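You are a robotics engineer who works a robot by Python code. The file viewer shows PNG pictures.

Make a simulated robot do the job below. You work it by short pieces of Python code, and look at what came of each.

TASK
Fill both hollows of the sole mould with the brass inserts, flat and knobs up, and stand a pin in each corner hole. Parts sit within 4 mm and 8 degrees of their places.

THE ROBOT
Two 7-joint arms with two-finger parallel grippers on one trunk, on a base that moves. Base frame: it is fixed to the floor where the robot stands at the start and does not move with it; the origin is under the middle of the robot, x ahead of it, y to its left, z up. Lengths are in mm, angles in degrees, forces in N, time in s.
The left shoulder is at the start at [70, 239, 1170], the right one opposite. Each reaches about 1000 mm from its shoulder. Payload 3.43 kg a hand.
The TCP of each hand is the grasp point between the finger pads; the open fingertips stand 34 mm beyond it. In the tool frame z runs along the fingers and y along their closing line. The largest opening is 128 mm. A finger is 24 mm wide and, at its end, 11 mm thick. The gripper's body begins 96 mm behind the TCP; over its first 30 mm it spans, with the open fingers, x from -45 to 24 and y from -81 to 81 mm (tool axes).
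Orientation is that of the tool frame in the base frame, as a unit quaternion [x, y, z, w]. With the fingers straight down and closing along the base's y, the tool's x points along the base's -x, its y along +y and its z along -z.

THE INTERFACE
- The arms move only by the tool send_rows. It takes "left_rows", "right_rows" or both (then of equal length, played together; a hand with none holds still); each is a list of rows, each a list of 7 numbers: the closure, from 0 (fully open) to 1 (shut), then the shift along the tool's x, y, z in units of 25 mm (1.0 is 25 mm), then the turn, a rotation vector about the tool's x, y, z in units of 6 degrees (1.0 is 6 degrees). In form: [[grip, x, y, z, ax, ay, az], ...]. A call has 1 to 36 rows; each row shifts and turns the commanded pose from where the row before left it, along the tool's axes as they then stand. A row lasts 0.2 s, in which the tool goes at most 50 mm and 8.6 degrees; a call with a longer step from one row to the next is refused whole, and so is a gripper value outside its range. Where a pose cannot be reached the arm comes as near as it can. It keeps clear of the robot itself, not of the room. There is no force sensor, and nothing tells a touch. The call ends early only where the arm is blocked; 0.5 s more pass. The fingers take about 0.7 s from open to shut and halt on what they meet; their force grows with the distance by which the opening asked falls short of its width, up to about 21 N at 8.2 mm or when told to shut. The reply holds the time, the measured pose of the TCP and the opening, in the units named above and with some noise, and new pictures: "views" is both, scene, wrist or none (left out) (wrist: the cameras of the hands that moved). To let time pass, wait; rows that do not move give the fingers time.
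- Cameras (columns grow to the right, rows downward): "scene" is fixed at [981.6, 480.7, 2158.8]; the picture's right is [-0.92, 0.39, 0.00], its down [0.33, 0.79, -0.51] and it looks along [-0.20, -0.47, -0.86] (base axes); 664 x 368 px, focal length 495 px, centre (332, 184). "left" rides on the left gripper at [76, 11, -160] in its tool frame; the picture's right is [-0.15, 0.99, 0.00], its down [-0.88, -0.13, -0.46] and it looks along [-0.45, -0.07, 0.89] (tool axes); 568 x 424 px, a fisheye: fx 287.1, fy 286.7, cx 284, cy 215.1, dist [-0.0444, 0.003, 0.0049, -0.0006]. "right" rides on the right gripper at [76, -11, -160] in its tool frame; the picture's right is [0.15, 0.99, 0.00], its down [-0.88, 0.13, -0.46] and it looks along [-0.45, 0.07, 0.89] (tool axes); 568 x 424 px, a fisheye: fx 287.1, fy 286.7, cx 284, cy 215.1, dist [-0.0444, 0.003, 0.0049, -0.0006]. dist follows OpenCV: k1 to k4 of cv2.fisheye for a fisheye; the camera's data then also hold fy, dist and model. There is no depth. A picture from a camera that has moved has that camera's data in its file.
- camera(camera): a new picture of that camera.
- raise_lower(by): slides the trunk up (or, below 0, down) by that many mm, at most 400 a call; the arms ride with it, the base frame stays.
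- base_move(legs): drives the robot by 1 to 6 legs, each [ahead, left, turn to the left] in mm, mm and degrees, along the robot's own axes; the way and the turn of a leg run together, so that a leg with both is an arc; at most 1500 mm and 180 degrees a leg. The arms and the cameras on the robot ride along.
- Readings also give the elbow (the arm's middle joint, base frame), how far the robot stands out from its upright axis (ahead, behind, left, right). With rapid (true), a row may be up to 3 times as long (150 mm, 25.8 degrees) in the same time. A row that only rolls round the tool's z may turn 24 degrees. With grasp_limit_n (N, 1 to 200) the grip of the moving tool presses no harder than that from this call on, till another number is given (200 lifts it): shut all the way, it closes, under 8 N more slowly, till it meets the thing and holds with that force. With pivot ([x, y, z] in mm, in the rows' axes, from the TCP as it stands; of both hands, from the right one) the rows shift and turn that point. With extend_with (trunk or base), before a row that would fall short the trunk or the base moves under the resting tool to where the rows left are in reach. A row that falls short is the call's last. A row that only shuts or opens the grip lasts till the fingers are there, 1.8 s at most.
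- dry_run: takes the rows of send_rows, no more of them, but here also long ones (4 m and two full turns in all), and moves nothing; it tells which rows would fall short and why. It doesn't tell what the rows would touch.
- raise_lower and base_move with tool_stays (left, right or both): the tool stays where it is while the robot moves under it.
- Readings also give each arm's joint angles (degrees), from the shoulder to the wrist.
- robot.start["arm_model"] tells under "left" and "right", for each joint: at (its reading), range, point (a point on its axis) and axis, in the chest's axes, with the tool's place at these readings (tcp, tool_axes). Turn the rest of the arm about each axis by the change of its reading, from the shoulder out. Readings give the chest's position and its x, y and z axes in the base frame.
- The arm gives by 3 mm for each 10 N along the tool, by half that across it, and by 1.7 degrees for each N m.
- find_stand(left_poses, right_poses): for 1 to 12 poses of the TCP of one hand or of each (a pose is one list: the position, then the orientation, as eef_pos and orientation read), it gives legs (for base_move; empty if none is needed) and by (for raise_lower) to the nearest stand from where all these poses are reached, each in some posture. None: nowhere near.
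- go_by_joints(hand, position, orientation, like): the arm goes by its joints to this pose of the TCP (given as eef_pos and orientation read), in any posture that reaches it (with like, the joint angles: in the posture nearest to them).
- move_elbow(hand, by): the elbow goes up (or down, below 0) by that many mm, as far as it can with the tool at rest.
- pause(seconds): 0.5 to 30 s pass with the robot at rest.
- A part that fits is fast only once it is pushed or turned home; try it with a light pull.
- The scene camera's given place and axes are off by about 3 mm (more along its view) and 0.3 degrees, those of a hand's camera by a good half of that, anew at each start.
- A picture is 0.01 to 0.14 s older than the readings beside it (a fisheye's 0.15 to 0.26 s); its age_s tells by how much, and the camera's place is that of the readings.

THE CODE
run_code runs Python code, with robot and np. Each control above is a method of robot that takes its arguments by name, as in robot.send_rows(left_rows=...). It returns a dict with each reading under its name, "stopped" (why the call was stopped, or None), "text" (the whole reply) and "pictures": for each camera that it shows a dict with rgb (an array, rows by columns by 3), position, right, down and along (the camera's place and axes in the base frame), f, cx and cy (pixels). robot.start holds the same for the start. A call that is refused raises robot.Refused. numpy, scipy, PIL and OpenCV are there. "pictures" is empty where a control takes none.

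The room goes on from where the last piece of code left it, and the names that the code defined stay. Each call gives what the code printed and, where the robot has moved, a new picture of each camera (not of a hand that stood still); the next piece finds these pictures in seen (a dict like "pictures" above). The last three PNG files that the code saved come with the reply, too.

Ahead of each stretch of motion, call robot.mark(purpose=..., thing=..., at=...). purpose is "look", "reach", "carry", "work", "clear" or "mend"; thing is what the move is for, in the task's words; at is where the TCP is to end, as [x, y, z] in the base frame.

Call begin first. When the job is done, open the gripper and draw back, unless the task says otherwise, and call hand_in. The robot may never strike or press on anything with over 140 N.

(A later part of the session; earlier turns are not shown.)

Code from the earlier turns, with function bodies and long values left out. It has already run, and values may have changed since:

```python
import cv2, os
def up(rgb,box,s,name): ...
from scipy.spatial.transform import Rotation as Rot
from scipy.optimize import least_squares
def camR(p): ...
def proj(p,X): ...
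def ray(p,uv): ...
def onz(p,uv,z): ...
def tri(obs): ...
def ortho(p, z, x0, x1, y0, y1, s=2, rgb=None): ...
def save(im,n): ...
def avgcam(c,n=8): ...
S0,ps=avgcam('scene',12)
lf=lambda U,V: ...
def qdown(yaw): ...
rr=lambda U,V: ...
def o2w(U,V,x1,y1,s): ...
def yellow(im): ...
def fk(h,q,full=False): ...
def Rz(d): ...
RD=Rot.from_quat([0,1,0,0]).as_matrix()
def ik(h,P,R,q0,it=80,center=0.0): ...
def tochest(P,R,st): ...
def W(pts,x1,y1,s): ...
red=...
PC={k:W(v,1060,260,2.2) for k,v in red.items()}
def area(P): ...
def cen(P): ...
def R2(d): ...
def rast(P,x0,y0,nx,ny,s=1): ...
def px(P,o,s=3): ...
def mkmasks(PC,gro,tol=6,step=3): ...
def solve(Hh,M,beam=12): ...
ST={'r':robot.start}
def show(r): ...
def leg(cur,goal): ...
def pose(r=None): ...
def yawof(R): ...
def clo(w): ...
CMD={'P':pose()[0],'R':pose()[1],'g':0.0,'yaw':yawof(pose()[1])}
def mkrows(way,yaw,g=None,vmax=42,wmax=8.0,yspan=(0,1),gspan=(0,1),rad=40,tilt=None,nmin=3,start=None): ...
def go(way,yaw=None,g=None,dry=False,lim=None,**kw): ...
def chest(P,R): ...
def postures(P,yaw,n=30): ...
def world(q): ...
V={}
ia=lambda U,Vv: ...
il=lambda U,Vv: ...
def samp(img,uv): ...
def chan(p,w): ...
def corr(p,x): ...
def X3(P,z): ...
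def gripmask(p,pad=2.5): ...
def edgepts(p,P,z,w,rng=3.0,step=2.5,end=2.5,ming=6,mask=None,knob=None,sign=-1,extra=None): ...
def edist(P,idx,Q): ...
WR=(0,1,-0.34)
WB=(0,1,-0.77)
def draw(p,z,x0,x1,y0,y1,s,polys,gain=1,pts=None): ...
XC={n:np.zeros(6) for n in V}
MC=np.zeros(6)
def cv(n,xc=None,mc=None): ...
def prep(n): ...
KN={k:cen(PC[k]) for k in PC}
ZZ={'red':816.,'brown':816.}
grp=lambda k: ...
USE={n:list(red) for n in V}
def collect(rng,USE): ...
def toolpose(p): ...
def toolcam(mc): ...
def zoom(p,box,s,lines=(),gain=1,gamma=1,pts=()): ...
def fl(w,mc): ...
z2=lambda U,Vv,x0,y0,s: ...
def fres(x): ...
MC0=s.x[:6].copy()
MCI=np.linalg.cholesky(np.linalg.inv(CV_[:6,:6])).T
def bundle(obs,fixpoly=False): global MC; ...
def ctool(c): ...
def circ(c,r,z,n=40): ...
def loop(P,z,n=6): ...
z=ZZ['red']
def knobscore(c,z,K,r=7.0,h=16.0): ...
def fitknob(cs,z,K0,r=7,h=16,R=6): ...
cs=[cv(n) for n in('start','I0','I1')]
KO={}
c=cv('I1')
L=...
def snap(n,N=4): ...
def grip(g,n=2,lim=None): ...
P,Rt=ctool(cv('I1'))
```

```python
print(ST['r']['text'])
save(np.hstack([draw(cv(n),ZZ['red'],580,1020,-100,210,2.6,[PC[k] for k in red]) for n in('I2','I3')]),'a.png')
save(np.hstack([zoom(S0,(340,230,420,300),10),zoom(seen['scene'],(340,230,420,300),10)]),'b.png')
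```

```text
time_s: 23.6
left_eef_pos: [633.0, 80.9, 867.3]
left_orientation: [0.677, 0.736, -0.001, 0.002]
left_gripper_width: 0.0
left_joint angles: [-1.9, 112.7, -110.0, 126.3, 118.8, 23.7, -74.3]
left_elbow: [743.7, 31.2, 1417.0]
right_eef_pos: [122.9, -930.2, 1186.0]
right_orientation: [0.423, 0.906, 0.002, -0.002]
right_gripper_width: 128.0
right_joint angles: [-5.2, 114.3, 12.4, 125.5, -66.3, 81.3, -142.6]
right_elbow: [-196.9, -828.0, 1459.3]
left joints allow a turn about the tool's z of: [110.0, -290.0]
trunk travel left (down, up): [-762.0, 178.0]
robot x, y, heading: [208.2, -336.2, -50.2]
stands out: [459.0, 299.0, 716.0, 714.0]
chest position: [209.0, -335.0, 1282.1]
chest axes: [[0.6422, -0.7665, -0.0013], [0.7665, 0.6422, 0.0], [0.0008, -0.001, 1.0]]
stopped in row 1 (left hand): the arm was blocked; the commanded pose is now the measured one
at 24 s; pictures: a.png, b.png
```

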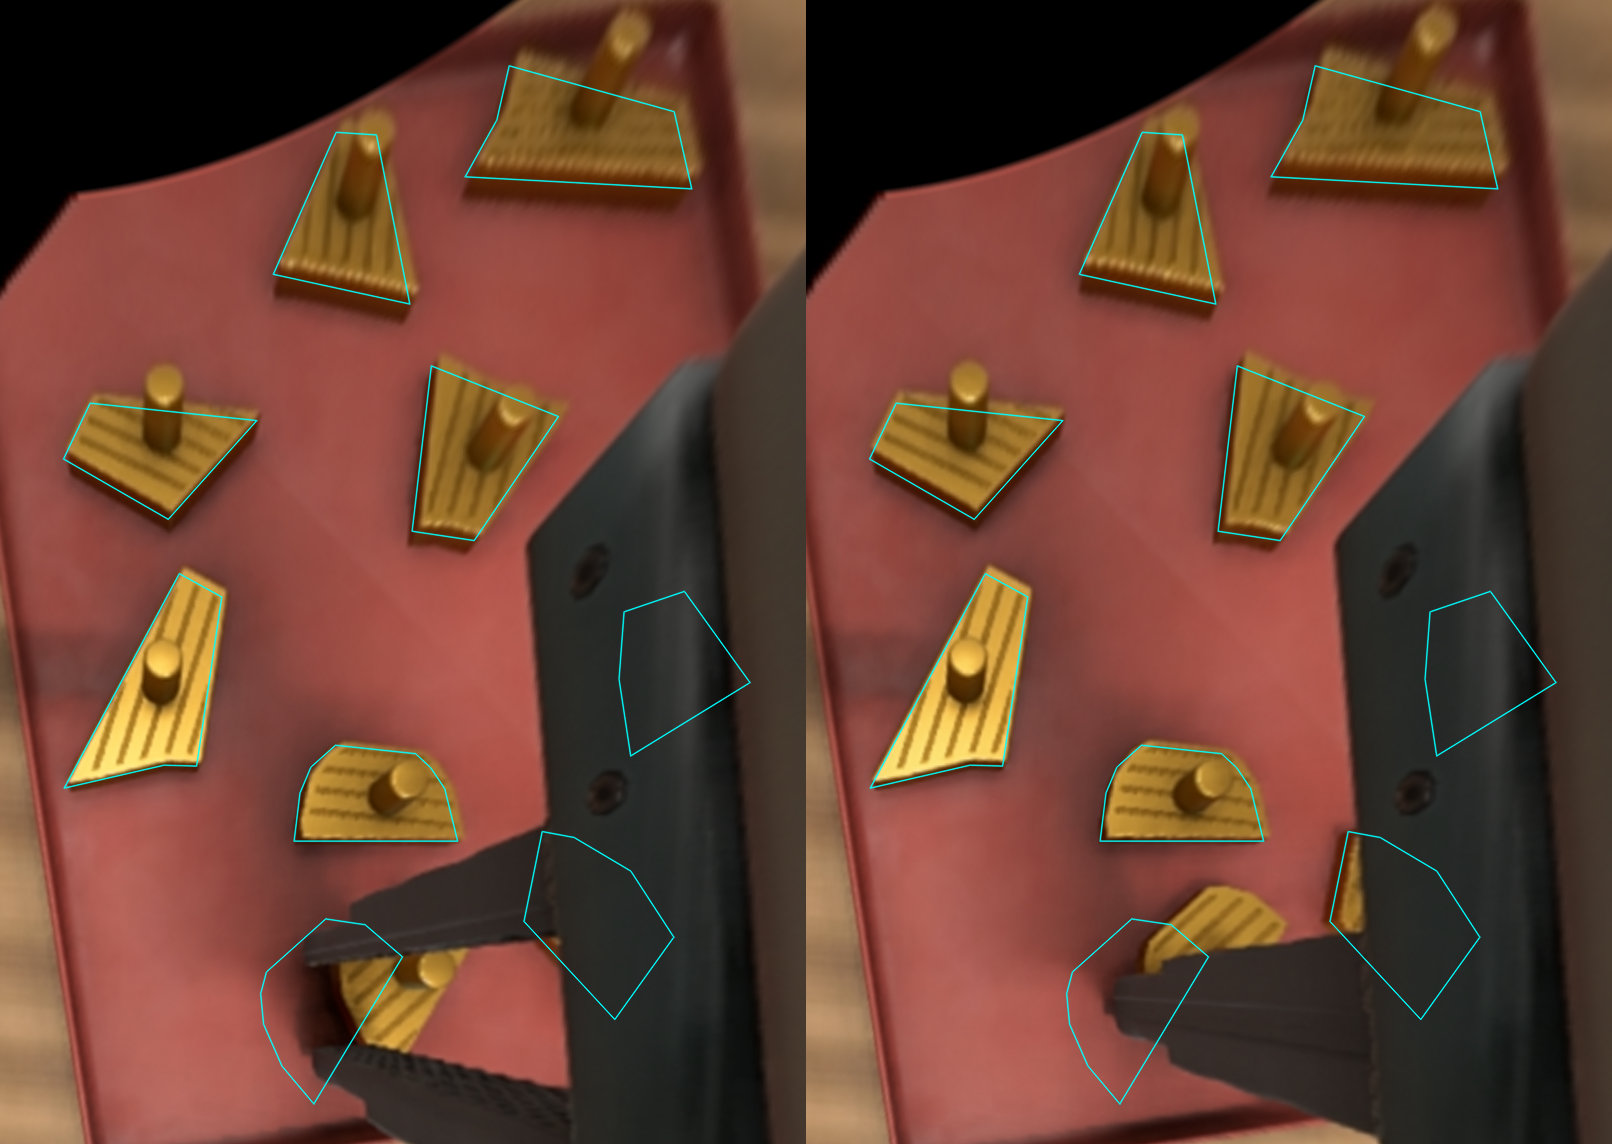

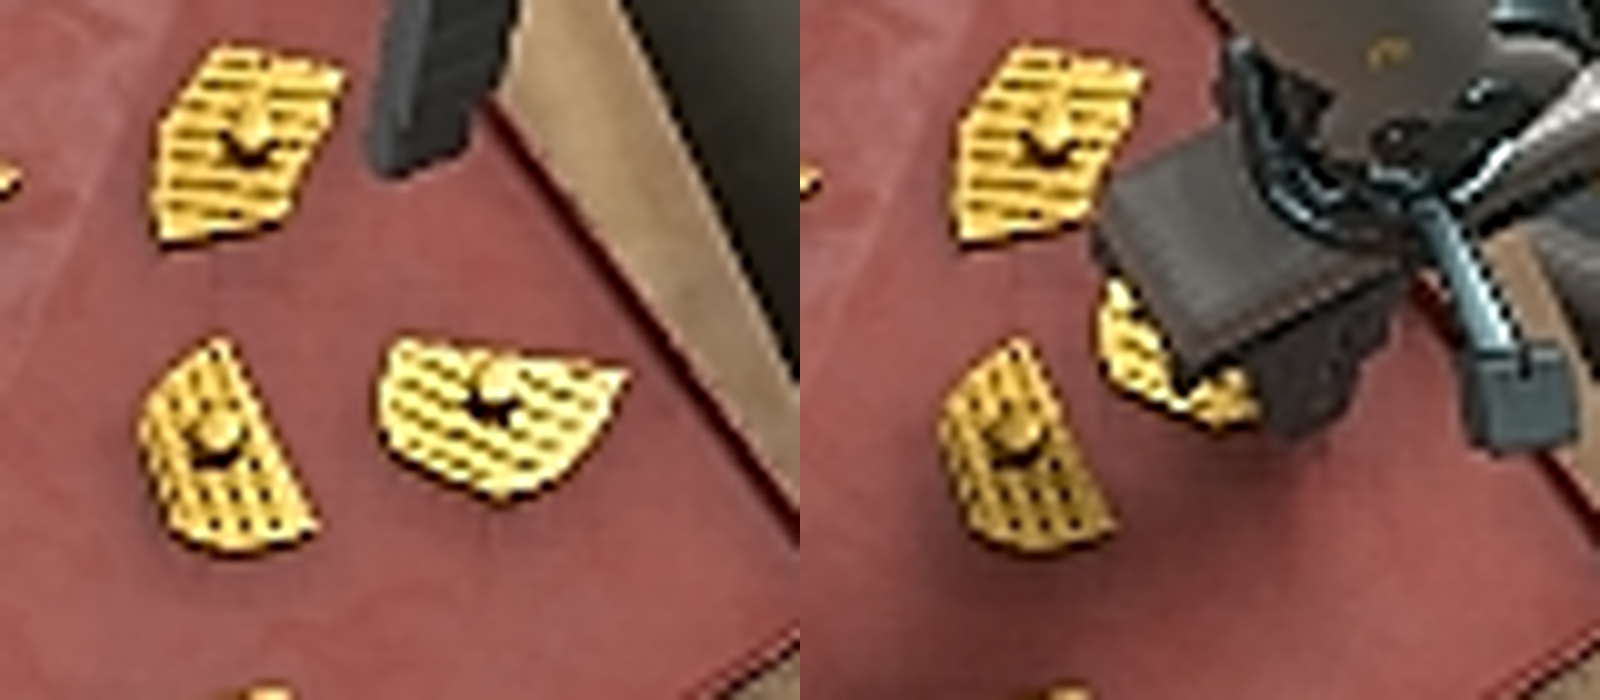

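```python
P,R=pose(); CMD.update(P=np.array([633.5,81.1,868.0]),R=Rz(-85)@RD)
robot.mark(purpose='mend',thing='brass insert (left heel), nudged on the tray',at=[647,55,900])
def look(n,N=4):
    ST['r']=robot.pause(seconds=0.5); return snap(n,N)
go([(633.5,81.1,898),(646,57,903)],g=clo(30),vmax=14,rad=12,gspan=(0.45,0.6))
p=look('I4')
save(zoom(p,(210,120,350,260),6,gamma=0.7),'a.png')
```

```text
t 25.1 n 5 P [645.5  57.9 903.4] err [-0.5  0.9  0.4] rot err [ 0.08 -0.08 -0.06] w 30.0 q [-5.2, 118.7, -104.6, 131.0, 120.2, 20.9, -74.3] elb [741.5, 9.6, 1461.9]
I4 cam-tcp - cmd [-0.9  0.4  1.8] reading - cmd [-0.4  0.6  0.3] rot [-0.01 -0.01 -0.21]
at 26 s; pictures: scene, left, a.png
```

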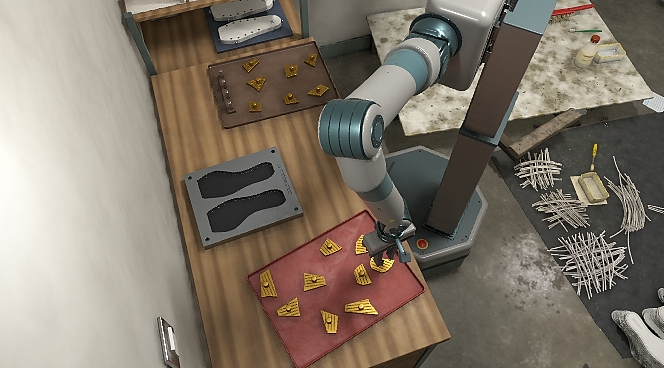

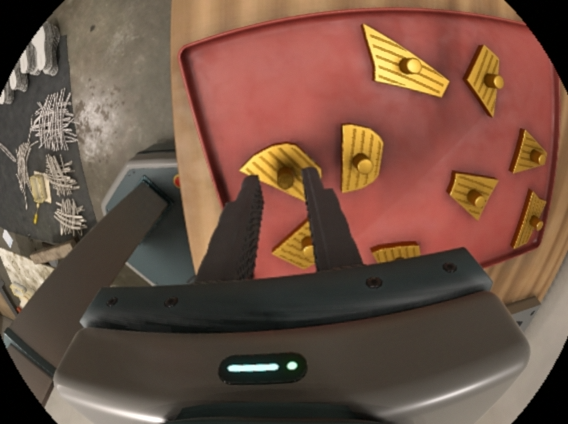

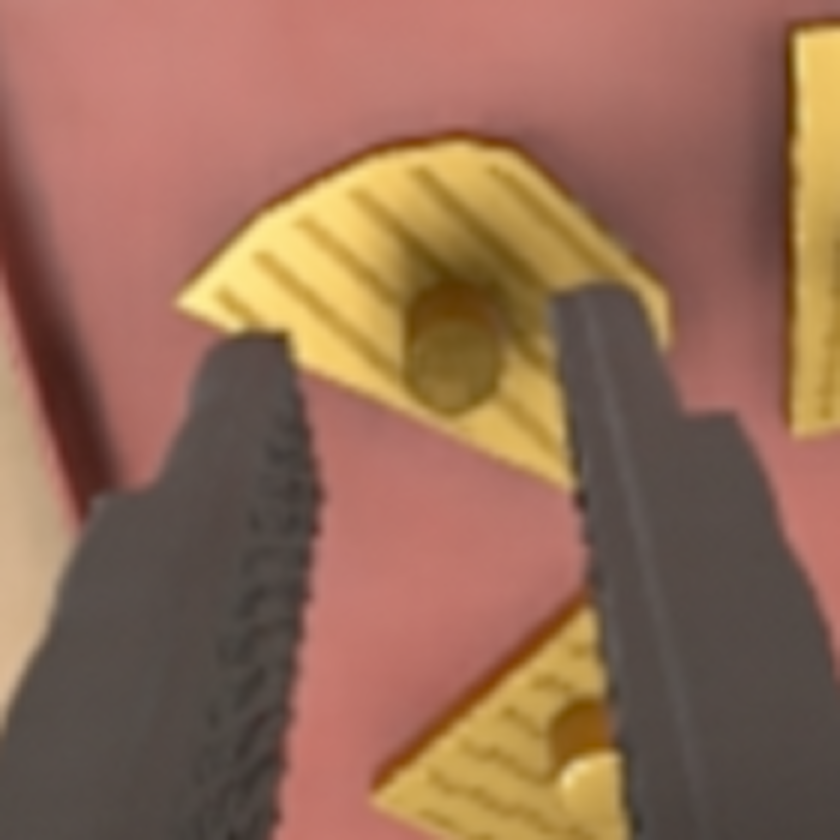

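```python
import inspect
SIG={'scene':[3,3,5,.3,.3,.3],'I0':[5,5,5,.5,.5,.5],'I1':[3,3,6,.3,.3,.3],'I2':[2,2,2,.2,.2,.2]}
def vsig(n): return SIG.get(n,[2,2,2,.2,.2,.2] if n.startswith('R_') else [.8,.8,.8,.09,.09,.09])
def bundle(obs):
    global MC
    ks=sorted({o[1] for o in obs});ns=sorted({o[0] for o in obs})
    x0=np.r_[ZZ['red'],ZZ['brown'],MC,np.concatenate([XC[n] for n in ns]),np.concatenate([PC[k].ravel() for k in ks])]
    iv={n:8+6*i for i,n in enumerate(ns)};ip={};j=8+6*len(ns)
    for k in ks: ip[k]=j;j+=PC[k].size
    sig=np.r_[30,30,[1.7]*3,[0.17]*3,np.concatenate([vsig(n) for n in ns]),np.full(len(x0)-8-6*len(ns),6.)]
    mu=x0.copy();mu[2:8+6*len(ns)]=0;mu[2:8]=MC0
    Wp=np.diag(1/sig);Wp[2:8,2:8]=MCI; x=x0.copy()
    for it in range(4):
        H=Wp.T@Wp;g=H@(x-mu);cost=0
        cams={}
        for n in ns:
            xc=x[iv[n]:iv[n]+6];cams[n]=[cv(n,xc,x[2:8])]+[cv(n,xc,x[2:8]+0.01*e) for e in np.eye(6)]+[cv(n,xc+0.01*e,x[2:8]) for e in np.eye(6)]
        for n,k,E in obs:
            iz=0 if k in red else 1;P=x[ip[k]:ip[k]+PC[k].size].reshape(-1,2);idx=E[:,0].astype(int);wt=E[:,3]/0.6
            Q=onz(cams[n][0],E[:,1:3],x[iz])[:,:2];r=edist(P,idx,Q)
            J=[edist(P,idx,onz(cams[n][0],E[:,1:3],x[iz]+0.01)[:,:2])]+[edist(P,idx,onz(c,E[:,1:3],x[iz])[:,:2]) for c in cams[n][1:]]+[edist(P+0.01*e.reshape(-1,2),idx,Q) for e in np.eye(P.size)]
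            J=(np.array(J)-r).T/0.01; cols=np.r_[iz,2:8,iv[n]:iv[n]+6,ip[k]:ip[k]+P.size]
            w=wt**2/(1+(r*wt/0.7)**2); H[np.ix_(cols,cols)]+=J.T@(J*w[:,None]); g[cols]+=J.T@(w*r);cost+=(w*r*r).sum()
        x=x-np.linalg.solve(H,g)
    ZZ['red'],ZZ['brown']=x[:2];MC=x[2:8].copy()
    for n in ns: XC[n]=x[iv[n]:iv[n]+6].copy()
    for k in ks:
        old=cen(PC[k]);PC[k]=x[ip[k]:ip[k]+PC[k].size].reshape(-1,2).copy()
        if k in KO: KO[k]=KO[k]+cen(PC[k])-old
        KN[k]=KO.get(k,cen(PC[k]))
    print('cost',round(cost),'z',x[:2].round(2),'+-',np.sqrt(np.diag(np.linalg.inv(H))[:2]),'MC',MC.round(2))
for n in('I2','I3','I4'): USE[n]=list('ABCDEFGH'); XC[n][2]=-3 if n!='I4' else -2
for rng in(4,3,2,1.5):
    obs=collect(rng,USE);bundle(obs)
for n in XC: print(n,XC[n].round(2))
print({k:round(area(PC[k])) for k in red})
```

```text
cost 219 z [833.44 816.  ] +- [ 1.277 30.   ] MC [-0.63  1.47 -0.26  0.03 -0.19  0.06]
cost 210 z [833.66 816.  ] +- [ 1.277 30.   ] MC [-0.66  1.52 -0.24  0.04 -0.19  0.08]
cost 205 z [833.68 816.  ] +- [ 1.276 30.   ] MC [-0.66  1.53 -0.24  0.05 -0.19  0.09]
cost 196 z [833.67 816.  ] +- [ 1.276 30.   ] MC [-0.66  1.53 -0.24  0.05 -0.19  0.09]
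start [-0.62  0.13 -0.3   0.01  0.02 -0.  ]
I0 [ 1.69 -1.79  1.23 -0.08  0.05 -0.01]
scene [-0.69  0.85 -1.94  0.19 -0.08 -0.49]
I1 [ 0.97 -0.93  4.88 -0.13  0.01 -0.06]
I2 [ 0.44 -0.12  0.3  -0.01 -0.01  0.01]
I3 [ 0.29 -0.64  0.08  0.    0.05  0.  ]
I4 [ 0.21  0.59  0.1  -0.02  0.01  0.05]
{'A': 2684, 'B': 2041, 'C': 1851, 'D': 2229, 'E': 2382, 'F': 1871, 'G': 1843, 'H': 2322, 'I': 2170}
at 26 s; pictures: none, as the robot has not moved
```

```python
def xf(P,t,c0): return (P-c0)@R2(t[2]).T+c0+t[:2]
def fitrigid(c,P,K,z,w,t0=(0,0,0),rngs=(4,2.5,1.5),mask='own',ming=4,verbose=True):
    t=np.array(t0,float);m=c['mask'] if isinstance(mask,str) else mask
    for rng in rngs:
        E=edgepts(c,xf(P,t,K),z,w,rng=rng,mask=m,knob=K+t[:2],ming=ming,step=2,end=2)
        Q=onz(c,E[:,1:3],z)[:,:2];idx=E[:,0].astype(int)
        s=least_squares(lambda t:np.r_[edist(xf(P,t,K),idx,Q),(t-t0)*0.02],t,loss='cauchy',f_scale=0.3);t=s.x
    r=edist(xf(P,t,K),idx,Q)
    if verbose: print(' rigid',t.round(2),'n',len(r),'mean',r.mean().round(2),'mad',np.median(abs(r)).round(2))
    return t,Q
c=cv('I4');z=ZZ['red']
t,Q=fitrigid(c,PC['I'],KO['I'],z,WR,(12,-28,0))
K=KO['I']+t[:2];print(K,fitknob([c],z,K,6.7,16,3))
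save(zoom(c,(210,120,350,260),6,[proj(c,loop(xf(PC['I'],t,KO['I']),z)),proj(c,circ(K,7,z)),proj(c,circ(K,7,z+16))],gamma=0.7),'a.png')
P,Rt=ctool(c);print(P)
robot.mark(purpose='reach',thing='brass insert (left heel)',at=[*K,873])
go([CMD['P']+np.r_[K,873]-P],vmax=9)
p=look('I5')
save(zoom(p,(210,120,350,260),6,gamma=0.7),'b.png')
```

```text
rigid [ 11.55 -27.75   0.64] n 48 mean -0.06 mad 0.1
[647.417  53.882] (array([649.017,  56.282]), np.float64(0.296136522537687))
[645.366  57.917 904.943]
t 27.2 n 5 P [648.   53.  872.2] err [-0.1  0.   1.1] rot err [-0.08  0.08 -0.22] w 30.0 q [-9.3, 113.8, -100.2, 129.1, 126.0, 23.4, -77.9] elb [757.8, 14.8, 1423.5]
I5 cam-tcp - cmd [ 0.9 -1.   1.3] reading - cmd [0.1 0.  0.9] rot [-0.09 -0.   -0.19]
at 28 s; pictures: scene, left, a.png, b.png
```

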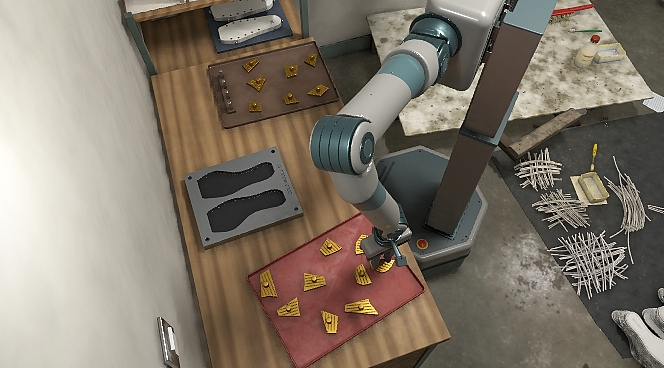

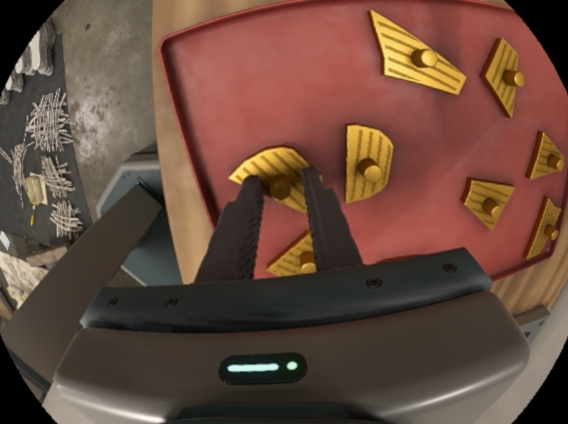

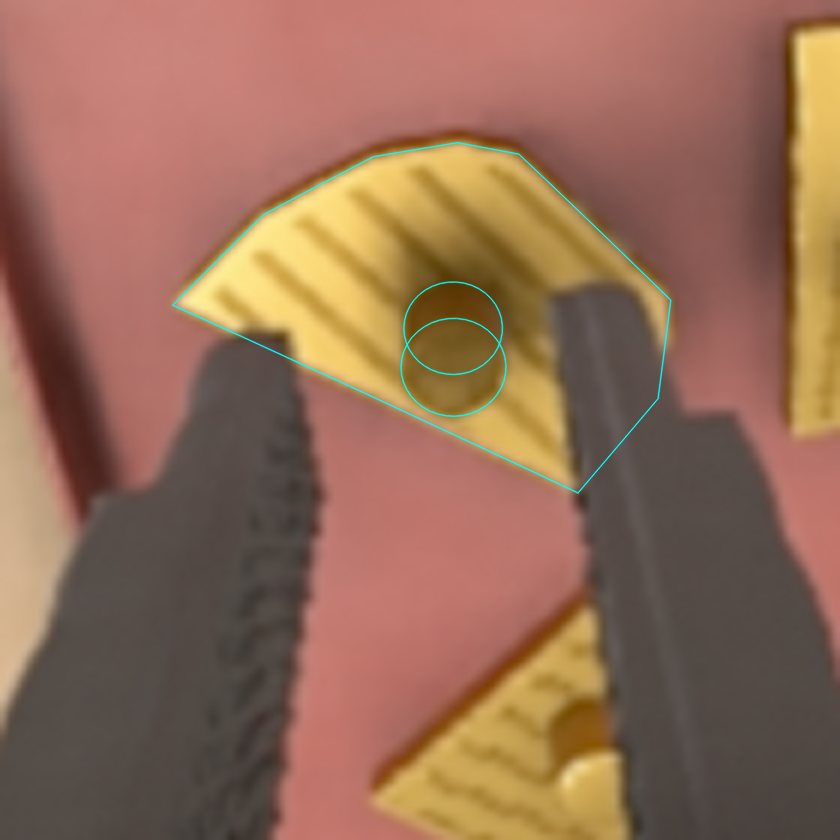

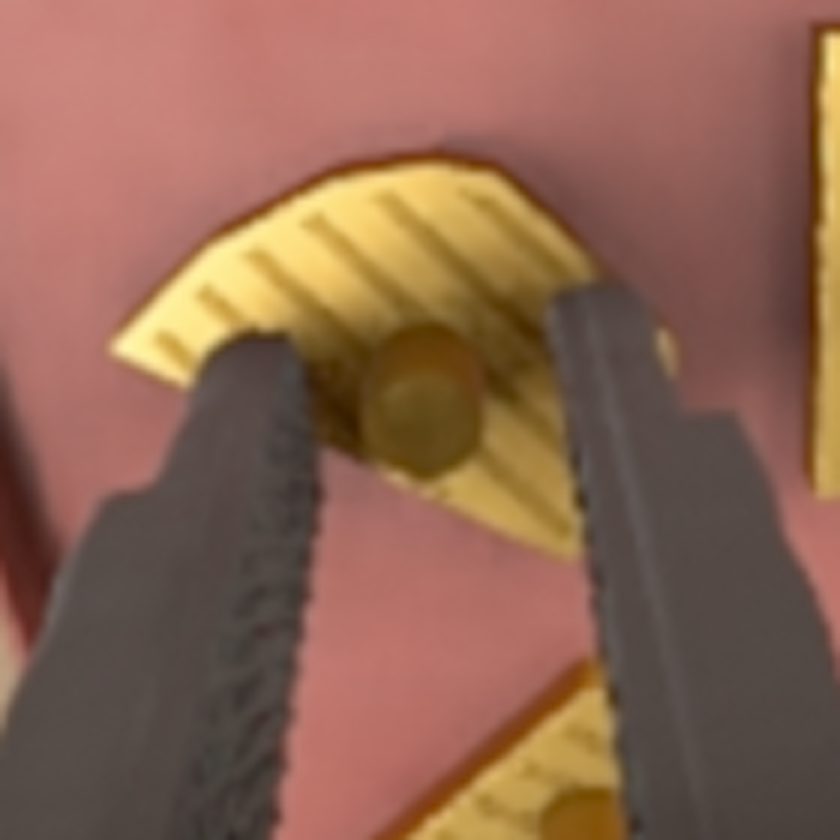

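```python
USE['I5']=list('ABCDEFGH')
for rng in(3,1.5):
    obs=collect(rng,USE);bundle(obs)
c=cv('I5');print(XC['I5']);z=ZZ['red']
t,Q=fitrigid(c,PC['I'],KO['I'],z,WR,t);P,Rt=ctool(c);print('knob in tool',Rt.T@(np.r_[KO['I']+t[:2],z]-P))
def close():
    r=robot.send_rows(left_rows=[[clo(17),0,0,0,0,0,0],[1,0,0,0,0,0,0]]);ST['r']=r;CMD['g']=1.0;print('w',r['left_gripper_width'],r['stopped'],r['time_s'])
    if r['stopped']: raise RuntimeError(r['stopped'])
    return r
close()
p=snap('I6');save(zoom(p,(210,120,350,260),6,gamma=0.7),'a.png')
```

```text
cost 230 z [833.71 816.  ] +- [ 1.209 30.   ] MC [-0.66  1.51 -0.28  0.04 -0.19  0.08]
cost 216 z [833.61 816.  ] +- [ 1.21 30.  ] MC [-0.67  1.52 -0.27  0.05 -0.19  0.08]
[-0.33   0.623  0.258  0.023  0.007  0.008]
 rigid [ 11.59 -27.76   0.85] n 41 mean -0.06 mad 0.06
knob in tool [ 1.133 -0.939 38.938]
w 14.2 None 28.4
I6 cam-tcp - cmd [ 0.6 -1.1  0.8] reading - cmd [-0.5  0.9 -0.5] rot [-0.02  0.1  -0.18]
at 28 s; pictures: scene, left, a.png
```

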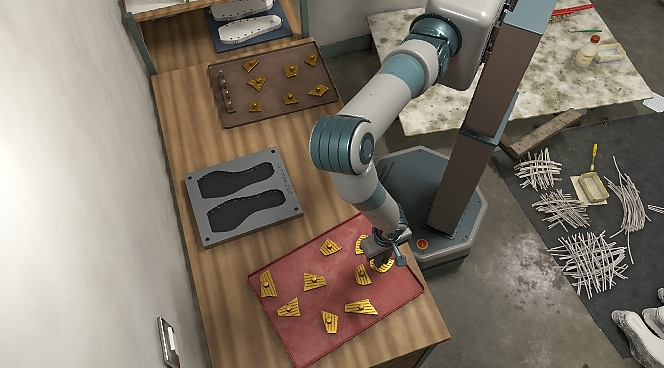

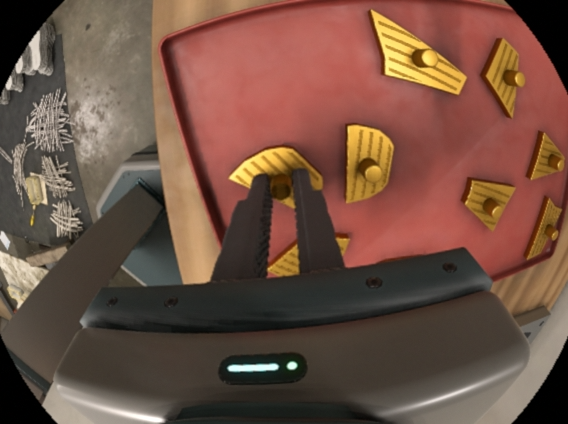

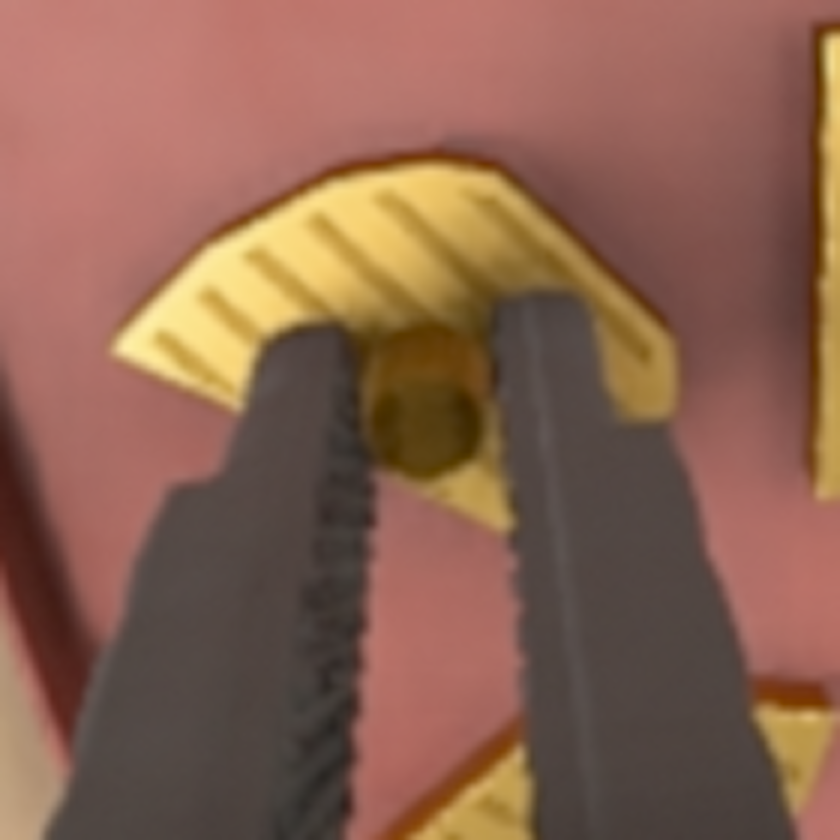

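```python
def dry2(segs):
    st=dict(CMD);rows=[]
    for way,yaw,kw in segs:
        kw=dict(kw);kw.update(vmax=140,wmax=25)
        r_,st=mkrows(way,yaw,start=st,**kw);rows+=r_
    print(len(rows),robot.dry_run(left_rows=rows[:36])['text'])
x,y,_=CMD['P']
dry2([([(x,y,935),(865,-175,985)],5,dict(yspan=(0.15,1))),([(850,-265,940),(850,-265,885)],45,{})])
```

```text
8 every row is in reach
at 28 s; pictures: scene
```

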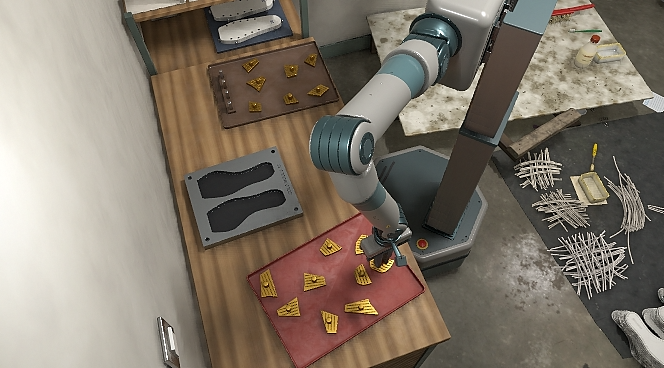

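```python
robot.mark(purpose='carry',thing='brass insert (left heel) to the sole mould',at=[850,-265,885])
go([(x,y,935),(868,-178,985)],5,yspan=(0.15,1),vmax=36)
p=look('M0',8)
save(zoom(p,(40,40,400,310),4,gamma=0.8),'a.png')
```

```text
t 32.2 n 16 P [ 868.2 -177.8  984.1] err [ 0.2  0.2 -0.9] rot err [-0.23 -0.01 -0.19] w 14.2 q [-23.8, 136.5, -45.5, 121.6, 141.1, -13.5, 33.9] elb [763.2, -139.8, 1544.3]
M0 cam-tcp - cmd [ 0.2  1.9 -0.6] reading - cmd [ 0.1  0.3 -0.9] rot [-0.32 -0.02 -0.3 ]
at 33 s; pictures: scene, left, a.png
```

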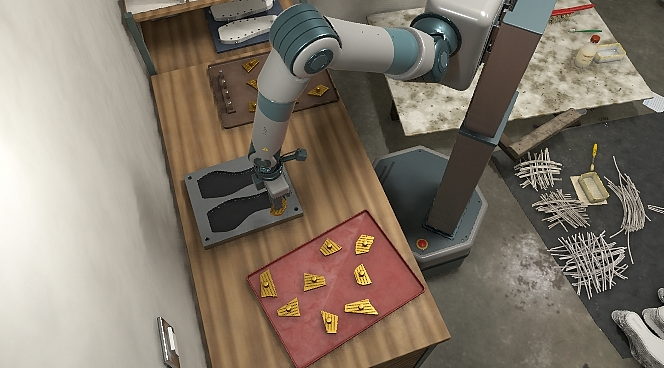

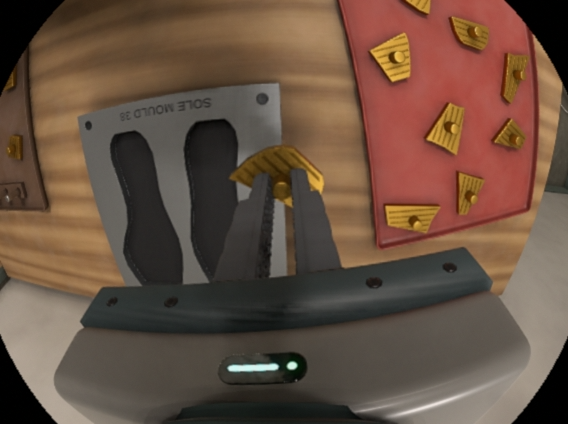

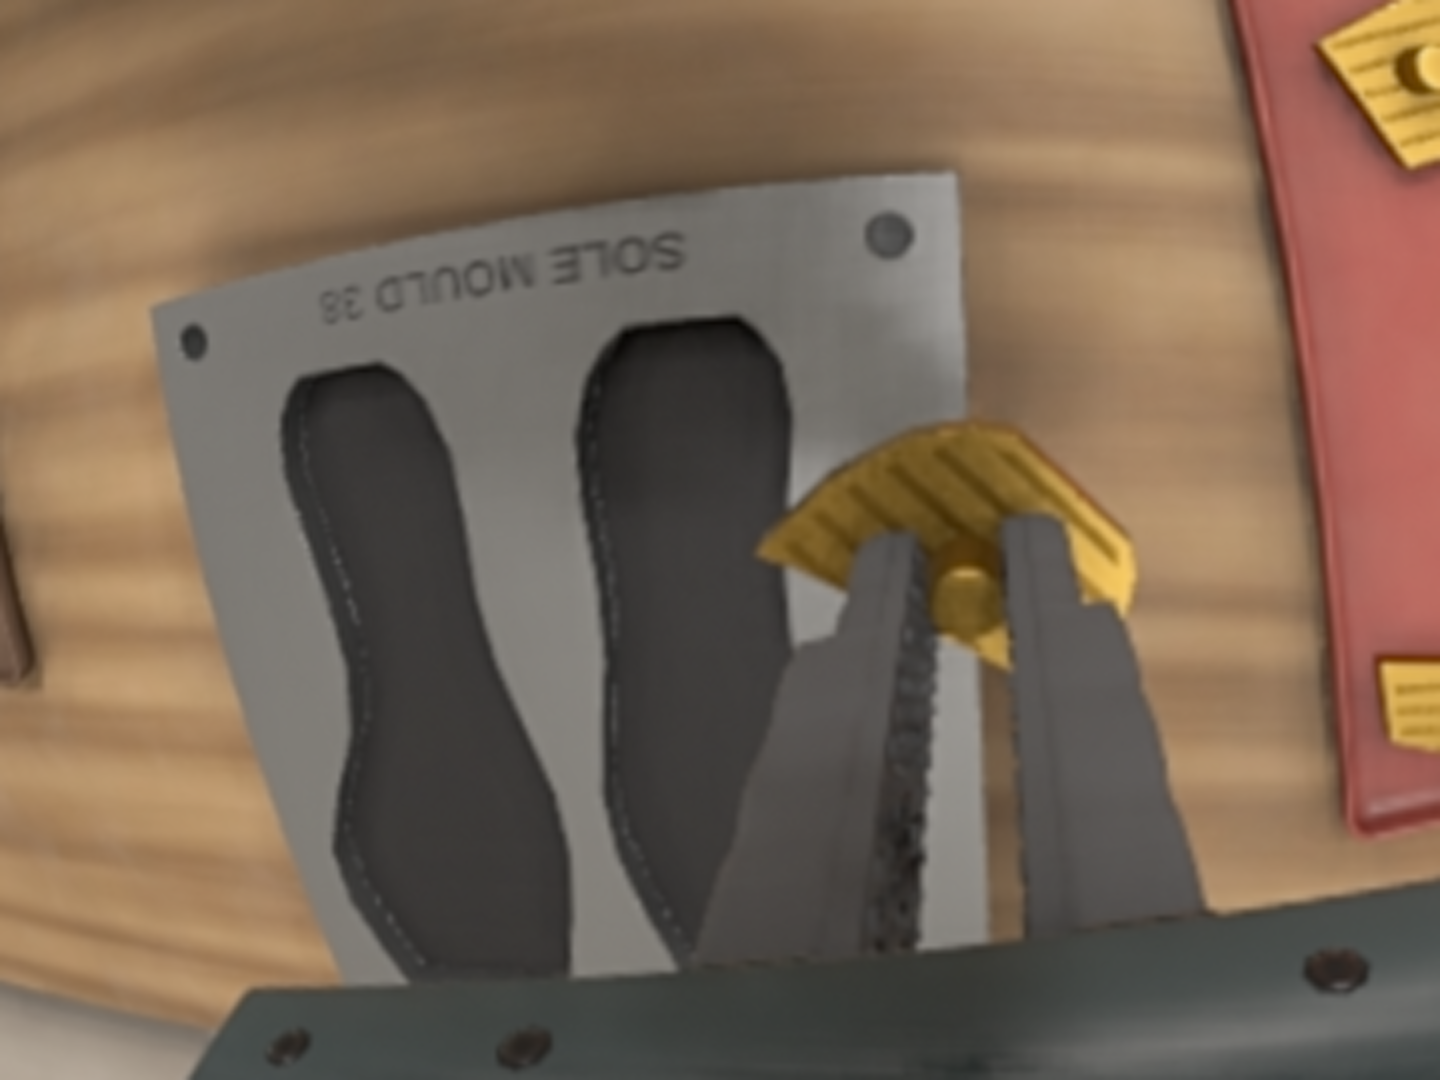

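```python
USE['M0']=list('ABCDEFG')
for rng in(3,2,1.5):
    obs=collect(rng,USE);bundle(obs)
for n in XC: print(n,XC[n].round(2))
m0=lambda U,Vv:z2(U,Vv,40,40,4)
sm=lambda U,Vv:z2(U,Vv,170,135,7)
c=cv('M0');sc_=cv('scene');st_=cv('start')
print(tri([(c,m0(194,342)),(sc_,sm(721,115)),(st_,z2(345,511,0,100,4))]))
print(tri([(c,m0(194,342)),(st_,z2(345,511,0,100,4))]))
print(tri([(c,m0(889,235)),(sc_,sm(882,517))]))
print(tri([(c,m0(152,307)),(sc_,sm(744,77)),(st_,z2(317,488,0,100,4))]))
print(tri([(c,m0(957,172)),(sc_,sm(935,540))]))
save(np.hstack([ortho(c,848,765,1095,-465,-175,3)*1.3,ortho(sc_,848,765,1095,-465,-175,3)*1.3]),'a.png')
```

```text
cost 292 z [834.33 816.  ] +- [ 1.122 30.   ] MC [-0.67  1.18 -0.61 -0.01 -0.14 -0.03]
cost 288 z [834.42 816.  ] +- [ 1.122 30.   ] MC [-0.63  1.17 -0.68 -0.01 -0.14 -0.04]
cost 274 z [834.44 816.  ] +- [ 1.121 30.   ] MC [-0.62  1.16 -0.69 -0.02 -0.14 -0.04]
start [-0.2   0.29 -0.94  0.01 -0.02  0.02]
I0 [ 1.85 -1.95  0.77 -0.09  0.08  0.01]
scene [-0.85  0.3  -4.64  0.22 -0.02 -0.37]
I1 [ 1.12 -1.08  4.59 -0.14  0.03 -0.04]
I2 [ 0.65 -0.23  0.02 -0.03  0.    0.03]
I3 [ 0.5  -0.75 -0.18 -0.01  0.07  0.02]
I4 [ 0.43  0.51 -0.19 -0.02  0.03  0.07]
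I5 [-0.18  0.78  0.1   0.03  0.03  0.03]
I6 [0. 0. 0. 0. 0. 0.]
M0 [-0.69 -0.72  1.22  0.06  0.07 -0.04]
(array([ 802.249, -416.167,  850.01 ]), [array([-0.3,  0. ]), array([-0. ,  0.1]), array([ 0., -0.])])
(array([ 802.248, -415.768,  850.188]), [array([-0.2, -0. ]), array([ 0.1, -0. ])])
(array([ 808.663, -194.586,  849.758]), [array([-0.,  0.]), array([0., 0.])])
(array([ 786.187, -431.578,  850.187]), [array([-0.1, -0.5]), array([-0.2,  0.2]), array([-0.2,  0.1])])
(array([ 792.598, -176.022,  849.183]), [array([ 0.2, -0.7]), array([-0.3,  0. ])])
at 33 s; pictures: a.png
```

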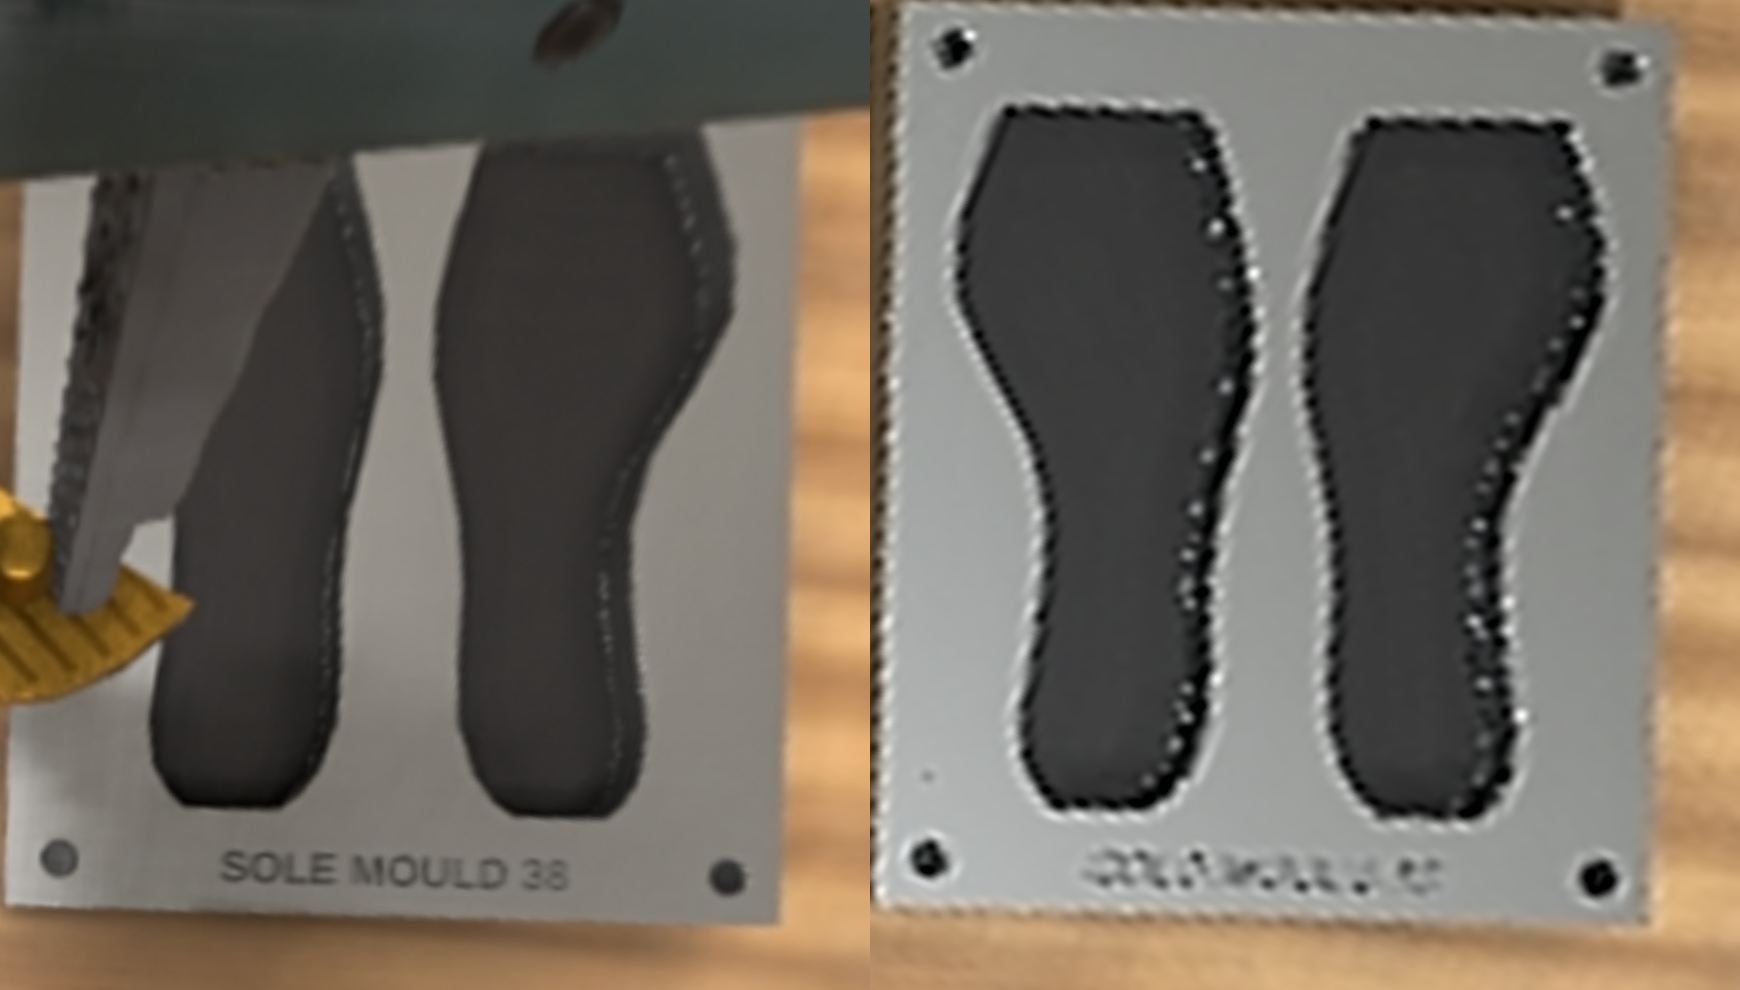

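```python
ZM=850.
save(zoom(c,(100,110,260,300),8,gain=2.6,gamma=1.1),'a.png')
im=ortho(c,ZM,810,1070,-440,-260,6)*2.6
for i in range(0,260,20): cv2.putText(im,str(1070-i),(0,i*6+5),0,0.5,(255,0,0),1)
for j in range(0,180,20): cv2.putText(im,str(-260-j),(j*6,15),0,0.5,(255,0,0),1)
save(im,'b.png');print(c['position'])
```

```text
[ 791.334 -169.807 1146.208]
at 33 s; pictures: a.png, b.png
```

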